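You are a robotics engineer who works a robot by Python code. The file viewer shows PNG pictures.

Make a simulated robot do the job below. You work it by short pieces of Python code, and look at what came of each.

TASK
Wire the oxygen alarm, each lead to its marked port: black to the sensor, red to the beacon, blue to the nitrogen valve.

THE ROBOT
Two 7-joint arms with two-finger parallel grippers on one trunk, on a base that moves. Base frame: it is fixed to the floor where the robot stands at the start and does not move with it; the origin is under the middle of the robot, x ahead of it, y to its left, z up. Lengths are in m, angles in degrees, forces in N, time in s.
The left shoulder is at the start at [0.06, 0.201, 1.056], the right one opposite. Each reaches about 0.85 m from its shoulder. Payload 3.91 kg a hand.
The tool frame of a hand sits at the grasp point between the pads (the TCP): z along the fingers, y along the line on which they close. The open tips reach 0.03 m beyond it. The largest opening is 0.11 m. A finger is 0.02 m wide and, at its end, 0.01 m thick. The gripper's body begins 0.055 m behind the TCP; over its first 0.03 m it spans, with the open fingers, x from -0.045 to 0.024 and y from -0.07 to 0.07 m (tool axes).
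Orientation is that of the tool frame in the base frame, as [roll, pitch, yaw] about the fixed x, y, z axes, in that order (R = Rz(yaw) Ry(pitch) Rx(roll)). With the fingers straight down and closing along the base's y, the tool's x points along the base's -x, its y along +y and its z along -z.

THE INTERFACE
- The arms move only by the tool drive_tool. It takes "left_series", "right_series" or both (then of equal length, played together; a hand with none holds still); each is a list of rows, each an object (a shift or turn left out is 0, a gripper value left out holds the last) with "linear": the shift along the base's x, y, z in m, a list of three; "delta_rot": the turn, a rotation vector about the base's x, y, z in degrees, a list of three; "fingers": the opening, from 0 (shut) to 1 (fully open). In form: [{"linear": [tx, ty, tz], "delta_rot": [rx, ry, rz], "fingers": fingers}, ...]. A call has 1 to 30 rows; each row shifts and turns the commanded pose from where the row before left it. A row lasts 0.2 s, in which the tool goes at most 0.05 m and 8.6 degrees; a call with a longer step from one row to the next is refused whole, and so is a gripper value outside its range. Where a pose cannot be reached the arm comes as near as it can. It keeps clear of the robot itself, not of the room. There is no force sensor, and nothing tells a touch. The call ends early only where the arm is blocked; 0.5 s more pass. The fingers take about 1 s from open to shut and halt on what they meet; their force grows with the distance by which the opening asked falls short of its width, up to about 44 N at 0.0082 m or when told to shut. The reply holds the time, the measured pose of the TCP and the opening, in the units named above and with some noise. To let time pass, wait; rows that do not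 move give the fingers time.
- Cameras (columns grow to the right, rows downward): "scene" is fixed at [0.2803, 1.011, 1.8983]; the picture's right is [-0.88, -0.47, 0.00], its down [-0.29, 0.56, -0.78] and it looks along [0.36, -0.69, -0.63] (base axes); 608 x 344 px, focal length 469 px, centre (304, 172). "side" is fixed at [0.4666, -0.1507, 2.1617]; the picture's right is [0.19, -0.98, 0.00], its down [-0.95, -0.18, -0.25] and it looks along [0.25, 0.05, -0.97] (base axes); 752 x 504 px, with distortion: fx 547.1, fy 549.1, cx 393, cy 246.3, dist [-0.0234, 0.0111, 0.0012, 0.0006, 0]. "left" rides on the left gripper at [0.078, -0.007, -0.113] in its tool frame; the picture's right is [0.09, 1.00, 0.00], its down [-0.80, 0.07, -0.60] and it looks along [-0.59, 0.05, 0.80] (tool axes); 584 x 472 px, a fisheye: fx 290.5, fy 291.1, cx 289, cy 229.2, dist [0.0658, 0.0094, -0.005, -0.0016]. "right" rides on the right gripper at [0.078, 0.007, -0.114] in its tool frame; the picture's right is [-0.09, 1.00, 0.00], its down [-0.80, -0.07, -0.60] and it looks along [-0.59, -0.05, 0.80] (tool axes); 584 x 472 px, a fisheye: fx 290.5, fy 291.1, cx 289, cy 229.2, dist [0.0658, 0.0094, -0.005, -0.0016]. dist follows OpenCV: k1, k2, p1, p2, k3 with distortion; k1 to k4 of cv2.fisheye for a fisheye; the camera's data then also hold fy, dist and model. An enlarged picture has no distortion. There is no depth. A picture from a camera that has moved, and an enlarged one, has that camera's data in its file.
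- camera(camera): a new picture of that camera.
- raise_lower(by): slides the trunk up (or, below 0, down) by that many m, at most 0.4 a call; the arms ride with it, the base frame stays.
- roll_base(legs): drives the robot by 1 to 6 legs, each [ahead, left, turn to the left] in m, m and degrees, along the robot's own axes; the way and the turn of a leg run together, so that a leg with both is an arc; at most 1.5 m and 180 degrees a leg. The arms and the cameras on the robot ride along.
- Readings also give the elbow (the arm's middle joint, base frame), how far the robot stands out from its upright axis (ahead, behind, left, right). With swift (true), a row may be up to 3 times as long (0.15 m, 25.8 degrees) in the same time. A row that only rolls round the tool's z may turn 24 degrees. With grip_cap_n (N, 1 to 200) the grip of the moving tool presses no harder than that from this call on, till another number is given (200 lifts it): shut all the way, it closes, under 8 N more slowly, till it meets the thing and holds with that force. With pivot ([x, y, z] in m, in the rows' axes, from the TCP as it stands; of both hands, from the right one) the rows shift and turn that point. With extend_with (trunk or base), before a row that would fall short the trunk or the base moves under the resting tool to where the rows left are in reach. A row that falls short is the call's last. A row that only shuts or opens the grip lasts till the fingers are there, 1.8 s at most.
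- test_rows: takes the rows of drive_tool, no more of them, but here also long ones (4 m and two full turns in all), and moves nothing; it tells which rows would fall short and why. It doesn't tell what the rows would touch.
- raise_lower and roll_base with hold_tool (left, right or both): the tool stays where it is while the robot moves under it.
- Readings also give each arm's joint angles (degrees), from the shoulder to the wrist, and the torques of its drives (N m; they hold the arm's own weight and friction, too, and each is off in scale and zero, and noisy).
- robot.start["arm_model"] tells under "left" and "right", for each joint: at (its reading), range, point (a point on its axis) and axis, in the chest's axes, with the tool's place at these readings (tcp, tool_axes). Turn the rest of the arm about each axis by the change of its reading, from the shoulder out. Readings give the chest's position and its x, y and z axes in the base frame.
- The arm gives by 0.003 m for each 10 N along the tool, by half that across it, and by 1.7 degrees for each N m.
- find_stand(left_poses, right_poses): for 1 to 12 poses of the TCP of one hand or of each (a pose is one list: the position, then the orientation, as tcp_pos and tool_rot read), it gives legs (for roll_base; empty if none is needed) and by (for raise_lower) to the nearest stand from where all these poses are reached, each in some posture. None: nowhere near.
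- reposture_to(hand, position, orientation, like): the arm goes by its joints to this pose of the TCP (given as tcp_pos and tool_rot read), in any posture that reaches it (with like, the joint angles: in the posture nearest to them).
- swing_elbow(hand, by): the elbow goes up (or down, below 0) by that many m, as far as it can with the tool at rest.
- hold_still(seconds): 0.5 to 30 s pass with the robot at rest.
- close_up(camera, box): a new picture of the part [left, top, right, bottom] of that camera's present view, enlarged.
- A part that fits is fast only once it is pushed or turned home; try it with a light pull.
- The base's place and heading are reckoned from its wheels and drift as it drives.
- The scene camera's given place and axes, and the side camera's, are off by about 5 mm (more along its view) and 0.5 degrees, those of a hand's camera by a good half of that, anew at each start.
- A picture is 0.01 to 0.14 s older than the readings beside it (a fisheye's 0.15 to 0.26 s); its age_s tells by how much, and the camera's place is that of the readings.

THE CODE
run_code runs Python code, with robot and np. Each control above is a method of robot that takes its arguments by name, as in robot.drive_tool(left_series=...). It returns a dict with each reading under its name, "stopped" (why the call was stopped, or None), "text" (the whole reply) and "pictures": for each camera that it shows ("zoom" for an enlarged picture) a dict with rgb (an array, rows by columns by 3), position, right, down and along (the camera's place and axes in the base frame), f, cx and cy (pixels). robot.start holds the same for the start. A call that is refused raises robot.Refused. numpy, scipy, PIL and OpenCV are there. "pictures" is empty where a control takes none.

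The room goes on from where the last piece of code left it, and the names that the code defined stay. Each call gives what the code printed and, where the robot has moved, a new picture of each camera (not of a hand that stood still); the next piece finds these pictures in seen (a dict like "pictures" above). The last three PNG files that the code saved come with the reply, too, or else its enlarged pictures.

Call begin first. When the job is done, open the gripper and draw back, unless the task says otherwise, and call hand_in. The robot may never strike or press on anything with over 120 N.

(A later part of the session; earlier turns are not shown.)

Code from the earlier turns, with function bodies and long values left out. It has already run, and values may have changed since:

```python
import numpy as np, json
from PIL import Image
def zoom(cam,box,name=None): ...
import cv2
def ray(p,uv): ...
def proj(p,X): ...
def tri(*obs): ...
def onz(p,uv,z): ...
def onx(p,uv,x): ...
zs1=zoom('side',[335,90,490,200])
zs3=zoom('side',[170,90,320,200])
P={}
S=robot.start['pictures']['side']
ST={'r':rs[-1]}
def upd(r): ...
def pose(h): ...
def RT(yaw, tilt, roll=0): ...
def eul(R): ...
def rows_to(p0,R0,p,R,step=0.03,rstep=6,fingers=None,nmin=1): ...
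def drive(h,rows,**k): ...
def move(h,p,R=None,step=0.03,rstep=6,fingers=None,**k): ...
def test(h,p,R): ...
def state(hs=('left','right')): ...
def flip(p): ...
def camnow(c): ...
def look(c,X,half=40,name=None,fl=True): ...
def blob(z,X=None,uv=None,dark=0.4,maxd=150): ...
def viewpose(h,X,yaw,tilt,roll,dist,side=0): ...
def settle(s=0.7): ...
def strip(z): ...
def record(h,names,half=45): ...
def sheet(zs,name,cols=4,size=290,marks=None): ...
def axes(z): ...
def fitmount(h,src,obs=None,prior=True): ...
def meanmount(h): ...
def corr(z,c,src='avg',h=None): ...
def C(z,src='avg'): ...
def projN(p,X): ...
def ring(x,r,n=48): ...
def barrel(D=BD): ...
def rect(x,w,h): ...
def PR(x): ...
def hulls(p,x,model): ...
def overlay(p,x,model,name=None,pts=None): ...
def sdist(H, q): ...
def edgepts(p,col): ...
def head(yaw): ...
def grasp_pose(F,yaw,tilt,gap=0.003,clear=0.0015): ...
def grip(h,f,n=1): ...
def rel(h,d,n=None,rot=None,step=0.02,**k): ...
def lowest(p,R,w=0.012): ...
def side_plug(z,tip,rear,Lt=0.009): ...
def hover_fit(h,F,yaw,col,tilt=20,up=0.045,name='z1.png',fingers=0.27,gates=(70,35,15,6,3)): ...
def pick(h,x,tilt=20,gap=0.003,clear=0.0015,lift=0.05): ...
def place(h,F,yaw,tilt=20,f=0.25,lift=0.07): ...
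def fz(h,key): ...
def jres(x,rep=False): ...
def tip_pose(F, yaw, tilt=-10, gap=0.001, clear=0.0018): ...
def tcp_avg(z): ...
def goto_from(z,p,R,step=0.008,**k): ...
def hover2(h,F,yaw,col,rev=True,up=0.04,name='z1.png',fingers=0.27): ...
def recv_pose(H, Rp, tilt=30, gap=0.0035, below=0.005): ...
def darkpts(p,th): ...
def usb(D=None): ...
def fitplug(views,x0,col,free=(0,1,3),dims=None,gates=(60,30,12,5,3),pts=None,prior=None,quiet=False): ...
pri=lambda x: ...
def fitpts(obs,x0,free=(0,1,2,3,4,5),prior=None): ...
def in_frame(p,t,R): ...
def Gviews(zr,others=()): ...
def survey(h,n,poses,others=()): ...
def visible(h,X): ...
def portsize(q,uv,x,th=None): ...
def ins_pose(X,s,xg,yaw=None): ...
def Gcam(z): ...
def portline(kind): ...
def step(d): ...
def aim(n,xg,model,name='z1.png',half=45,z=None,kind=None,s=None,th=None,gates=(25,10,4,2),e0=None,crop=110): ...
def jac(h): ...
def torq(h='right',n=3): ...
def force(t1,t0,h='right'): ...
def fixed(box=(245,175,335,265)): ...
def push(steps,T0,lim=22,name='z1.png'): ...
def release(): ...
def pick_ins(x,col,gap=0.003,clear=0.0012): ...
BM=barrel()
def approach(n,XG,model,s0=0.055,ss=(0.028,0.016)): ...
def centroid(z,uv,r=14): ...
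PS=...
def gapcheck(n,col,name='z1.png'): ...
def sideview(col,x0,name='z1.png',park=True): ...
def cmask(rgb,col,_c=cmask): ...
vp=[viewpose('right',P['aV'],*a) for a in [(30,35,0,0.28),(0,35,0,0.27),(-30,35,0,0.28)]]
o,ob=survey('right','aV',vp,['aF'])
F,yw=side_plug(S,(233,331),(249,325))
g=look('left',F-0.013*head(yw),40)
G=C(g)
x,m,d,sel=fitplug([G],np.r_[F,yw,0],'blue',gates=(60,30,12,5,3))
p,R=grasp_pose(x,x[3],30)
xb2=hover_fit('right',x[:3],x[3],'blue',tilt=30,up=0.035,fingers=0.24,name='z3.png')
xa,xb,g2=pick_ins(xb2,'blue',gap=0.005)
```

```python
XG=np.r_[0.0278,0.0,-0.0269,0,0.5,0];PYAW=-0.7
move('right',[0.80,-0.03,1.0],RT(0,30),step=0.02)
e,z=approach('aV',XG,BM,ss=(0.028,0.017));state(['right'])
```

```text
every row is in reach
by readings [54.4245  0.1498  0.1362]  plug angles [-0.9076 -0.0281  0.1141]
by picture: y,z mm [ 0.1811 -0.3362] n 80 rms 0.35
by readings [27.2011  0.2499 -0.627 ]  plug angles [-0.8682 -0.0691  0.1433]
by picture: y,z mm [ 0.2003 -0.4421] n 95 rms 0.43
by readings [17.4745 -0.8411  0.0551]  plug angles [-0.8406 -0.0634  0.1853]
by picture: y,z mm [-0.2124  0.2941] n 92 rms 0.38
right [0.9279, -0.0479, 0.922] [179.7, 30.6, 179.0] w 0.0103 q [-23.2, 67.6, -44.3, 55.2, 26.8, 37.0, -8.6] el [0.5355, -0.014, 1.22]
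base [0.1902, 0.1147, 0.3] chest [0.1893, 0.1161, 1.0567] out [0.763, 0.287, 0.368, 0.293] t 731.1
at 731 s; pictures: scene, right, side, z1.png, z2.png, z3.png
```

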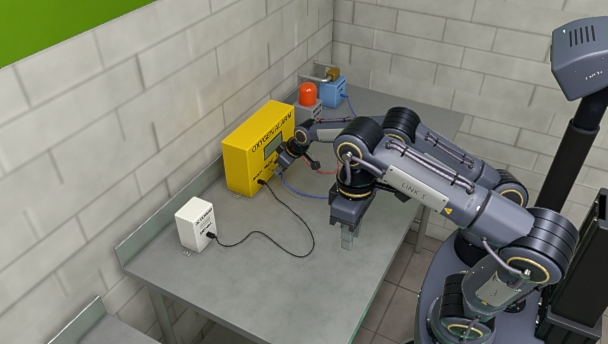

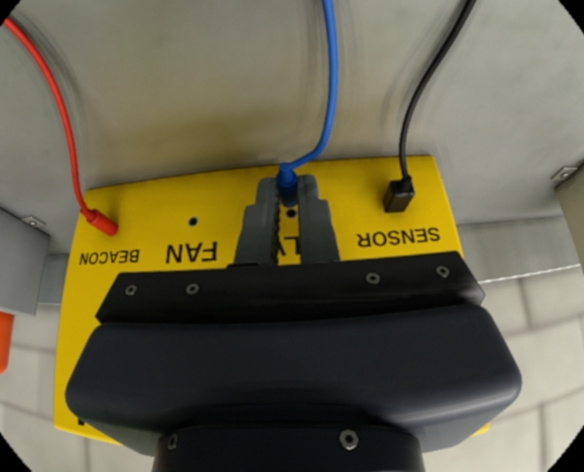

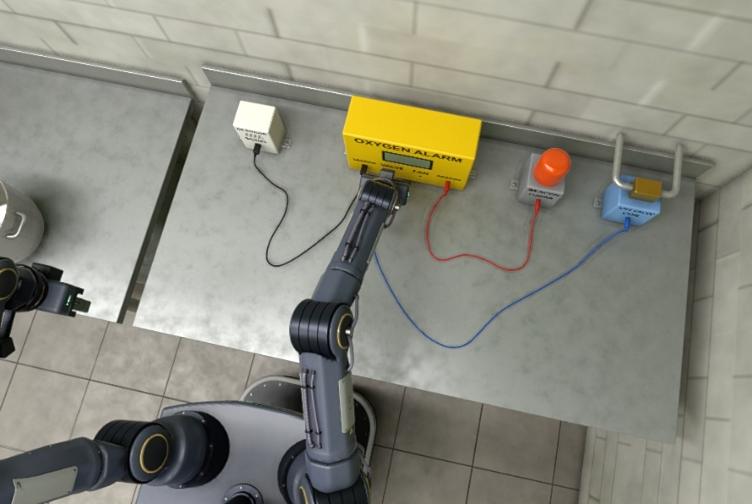

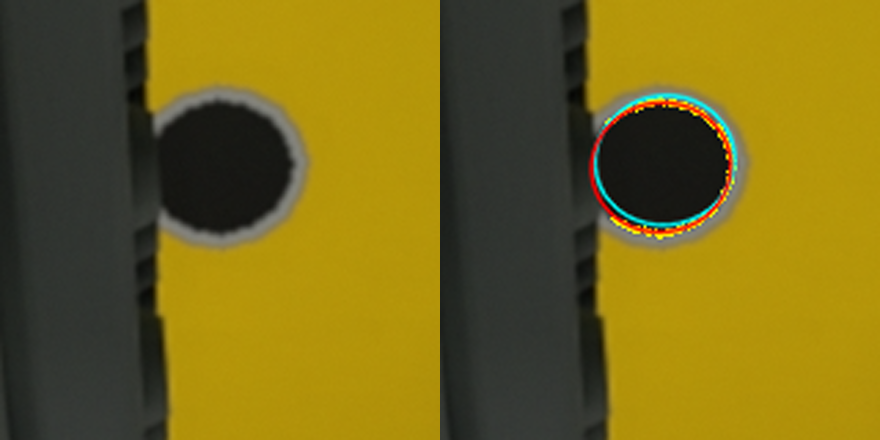

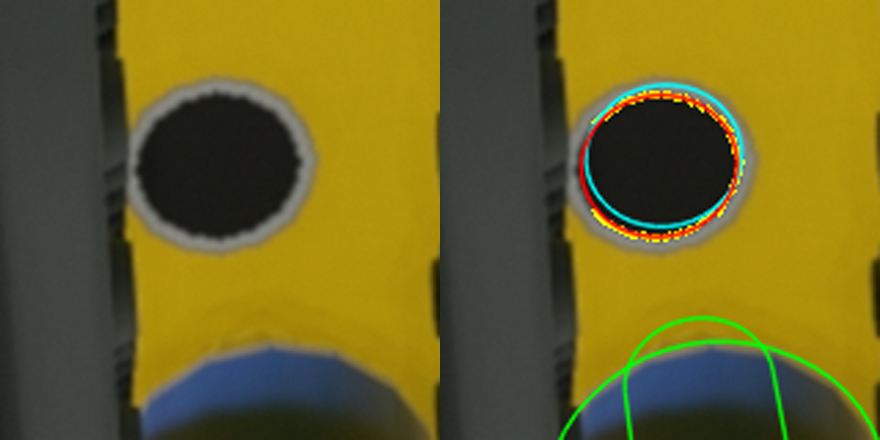

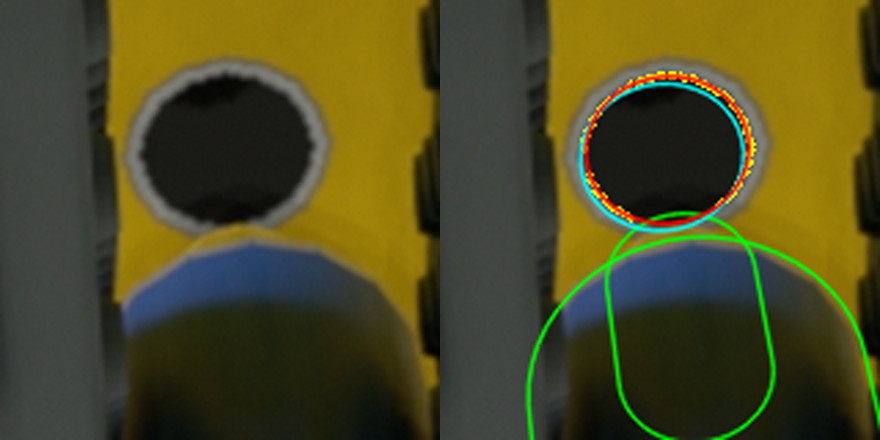

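```python
step([0.002,-0.0001,0.0004]);T0=torq()
zs=push([0.005,0.003,0.003,0.003,0.003,0.002,0.002,0.002,0.002,0.002],T0,lim=19)
```

```text
0.005 force [-0.3  0.   0.3] [ 0.9347 -0.0486  0.9208] [179.8, 30.5, 179.1] 0.0104
0.008 force [0.4 0.2 0.2] [ 0.9362 -0.0481  0.9214] [179.9, 30.4, 179.0] 0.0104
0.011 force [ 3.4 -0.2  0.1] [ 0.9384 -0.0491  0.9205] [179.9, 30.2, 179.0] 0.0104
0.014 force [ 8.1 -0.3 -2.1] [ 0.9422 -0.0492  0.9206] [-180.0, 30.3, 179.1] 0.0104
0.017 force [10.8 -0.6 -1.9] [ 0.9426 -0.0485  0.9208] [-179.9, 30.1, 179.1] 0.0104
0.019 force [ 8.  -0.1  0.4] [ 0.9448 -0.049   0.9209] [-179.9, 30.1, 179.1] 0.0104
0.021 force [12.  -0.7 -0.6] [ 0.9459 -0.0483  0.9217] [179.9, 29.8, 179.1] 0.0104
0.023 force [14.5 -0.2 -0.5] [ 0.946  -0.0483  0.9218] [-179.9, 29.7, 179.1] 0.0104
0.025 force [19.  -0.3 -1.7] [ 0.9462 -0.0483  0.922 ] [-179.9, 29.3, 179.1] 0.0104
at 748 s; pictures: scene, right, side, z1.png
```

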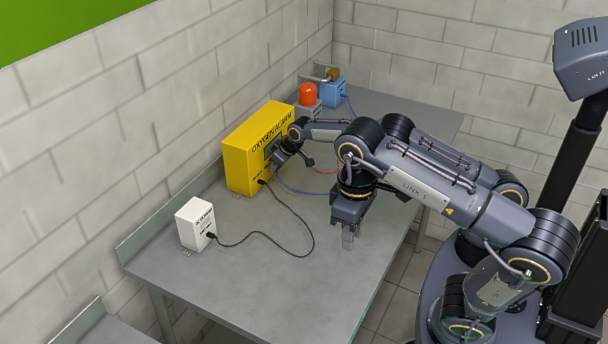

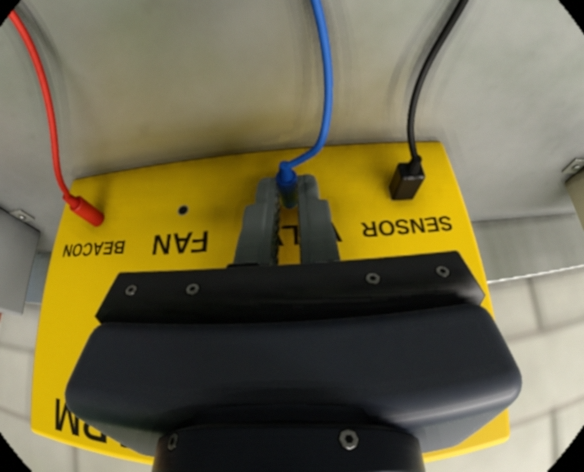

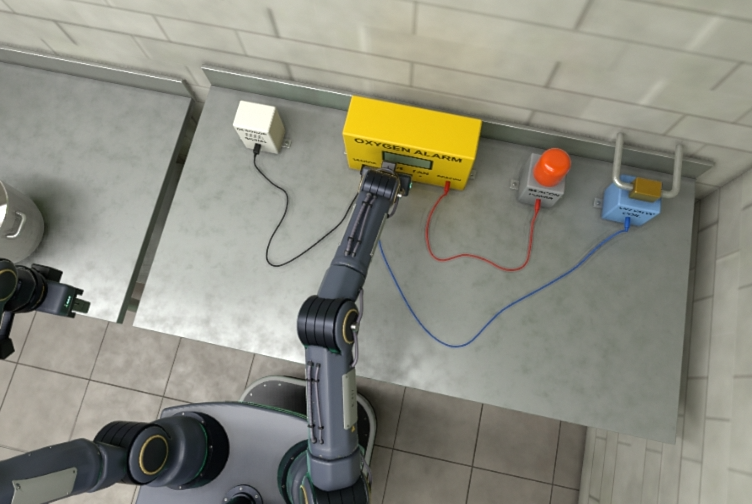

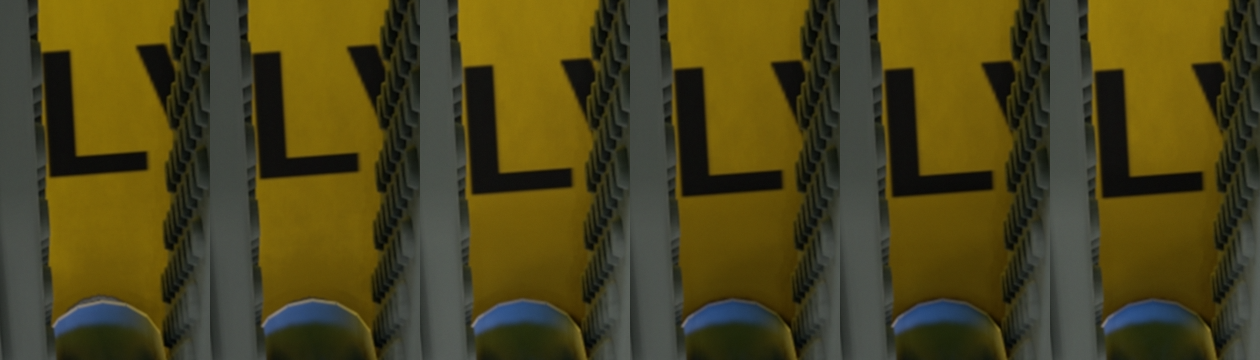

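```python
zs=push([-0.004,-0.004,-0.002,0.004,0.004,-0.005],T0,lim=40,name='z3.png')
release();move('right',[0.78,-0.06,1.06],RT(0,30),fingers=1.0);move('right',[0.52,-0.16,1.22],RT(0,10))
move('left',[0.46,0.50,1.25],RT(0,0),fingers=1.0);settle(2)
ims=[gapcheck('aV','blue'),gapcheck('aB','red'),gapcheck('beac','red'),gapcheck('valve','blue2')]
PS['aS']=onz(zs1,(158,344),0.8855);PS['sens']=onz(zs3,(438,248.5),0.8855)
for n in ('aS','sens'):
    z=look('side',PS[n]+[-0.015,0,0],40);a=overlay(z,np.r_[PS[n],-0.6,0,0],usb());u,v=proj(z,PS[n]).astype(int)
    ims.append(cv2.resize(a[max(0,v-50):v+170,u-110:u+110],None,fx=2,fy=2,interpolation=cv2.INTER_CUBIC))
Image.fromarray(np.vstack([np.hstack(ims[:3]),np.hstack(ims[3:])])).save('z1.png')
z=zoom('side',[215,85,700,365],'z2.png');state()
```

```text
-0.004 force [11.7  0.4 -2. ] [ 0.9459 -0.0483  0.9217] [-180.0, 29.8, 179.2] 0.0104
-0.008 force [ 3.7 -1.   1. ] [ 0.9456 -0.0483  0.9215] [179.9, 30.1, 179.2] 0.0104
-0.01 force [-3.  -1.3  1.5] [ 0.9454 -0.0484  0.9213] [-179.9, 30.7, 179.2] 0.0104
-0.006 force [ 5.8 -1.4  1.6] [ 0.9457 -0.0484  0.9217] [180.0, 30.1, 179.2] 0.0104
-0.002 force [15.6  0.7 -1.2] [ 0.9461 -0.0482  0.922 ] [-179.9, 29.6, 179.0] 0.0104
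-0.007 force [ 5.4 -0.2  0.4] [ 0.9458 -0.0483  0.9217] [180.0, 30.2, 179.1] 0.0104
  move err [ 0.004  -0.0011 -0.001 ] 0.45
  move err [-0.0054  0.0001 -0.002 ] 0.3
fit [ 0.9837 -0.0482  0.8855  0.048   0.    ] n 97 rms px 0.74 {}
aV face minus port, mm [0.0649 0.7837 0.    ]
fit [ 0.982  -0.1902  0.8855 -1.0557  0.    ] n 117 rms px 0.58 {}
aB face minus port, mm [ 0.7215 -0.0546  0.    ]
fit [ 0.9779 -0.4172  0.8855 -1.0618  0.    ] n 118 rms px 0.44 {}
beac face minus port, mm [0.2837 0.0547 0.    ]
fit [ 0.9742 -0.639   0.8855 -1.9259  0.    ] n 115 rms px 0.88 {}
valve face minus port, mm [-0.2464  0.4404  0.    ]
left [0.4602, 0.4999, 1.251] [-179.8, -0.2, -179.9] w 0.1096 q [13.8, -13.1, 2.9, 82.7, -19.6, 105.8, -17.1] el [0.1751, 0.4092, 1.3699]
right [0.5253, -0.1601, 1.2221] [179.7, 10.0, 180.0] w 0.1101 q [-109.5, 27.1, -128.4, 93.9, 6.0, 87.0, -20.2] el [0.1957, -0.0529, 1.3912]
base [0.1902, 0.1147, 0.3] chest [0.1888, 0.1155, 1.056] out [0.37, 0.287, 0.455, 0.345] t 768.5
at 768 s; pictures: scene, right, left, side, z3.png, z1.png, z2.png
```

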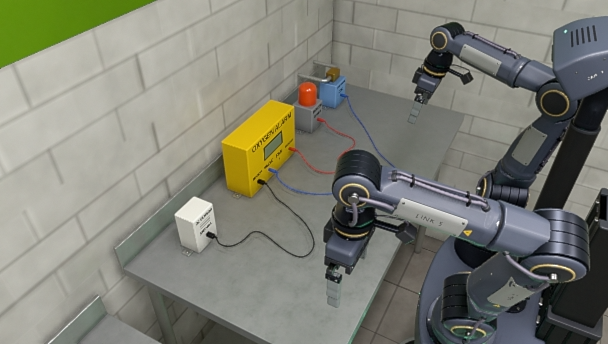

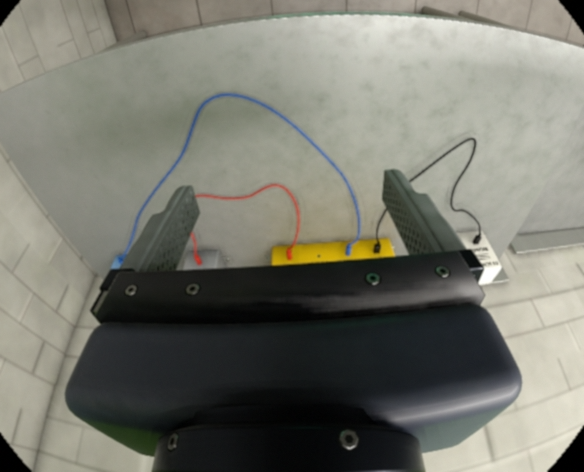

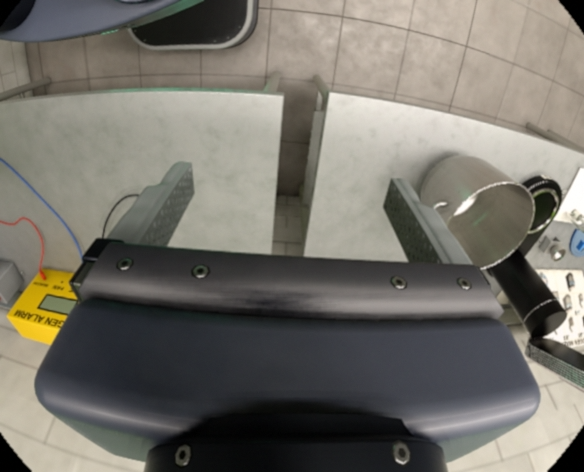

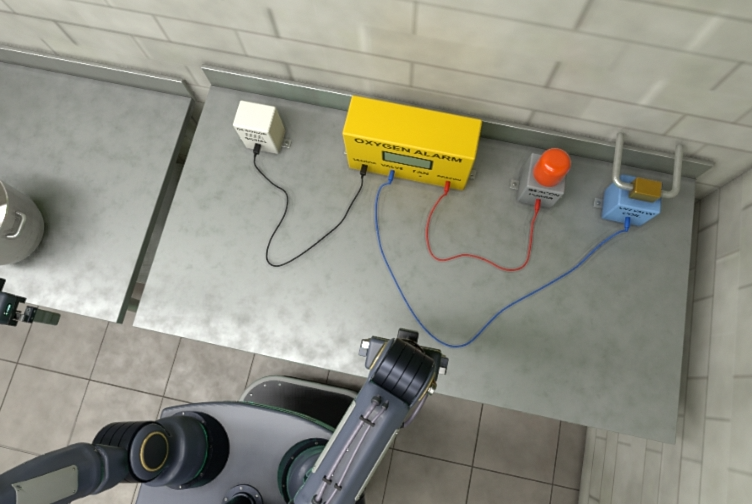

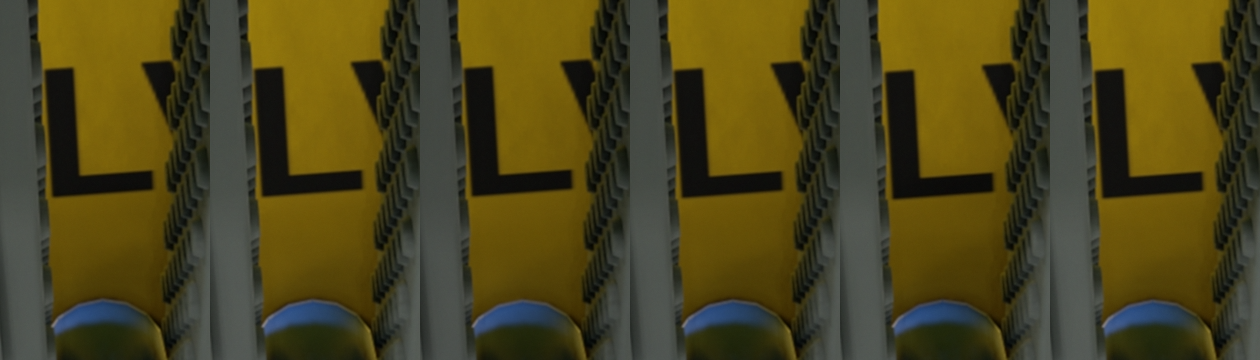

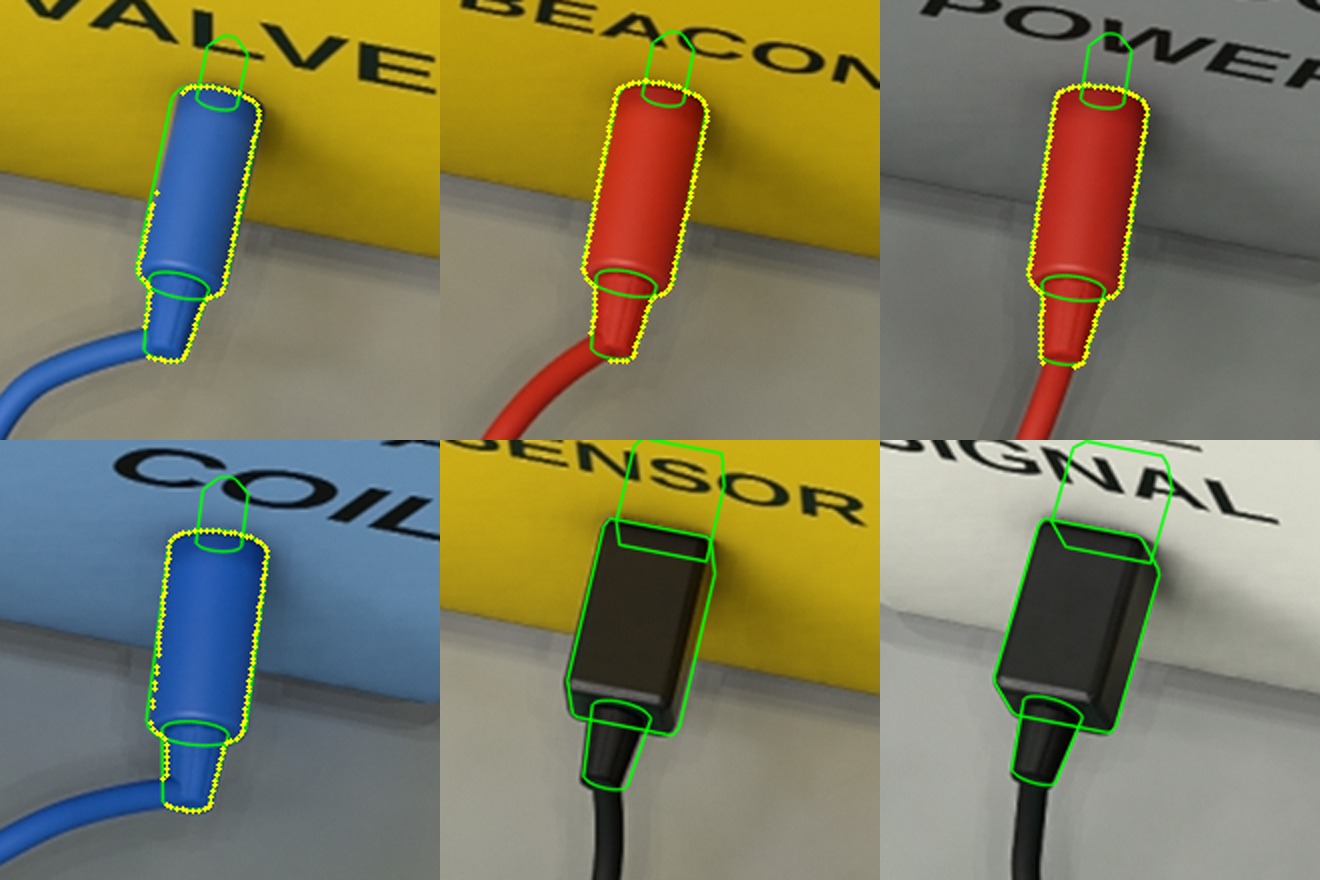

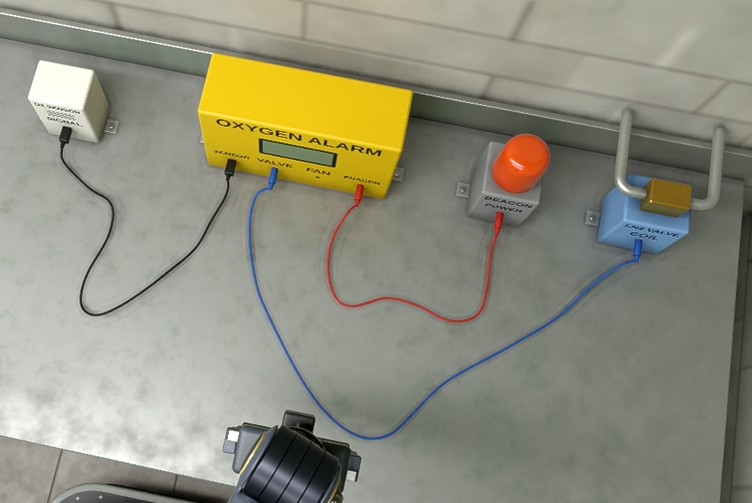

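Request:
hand_in()

```text
Handed in.
```

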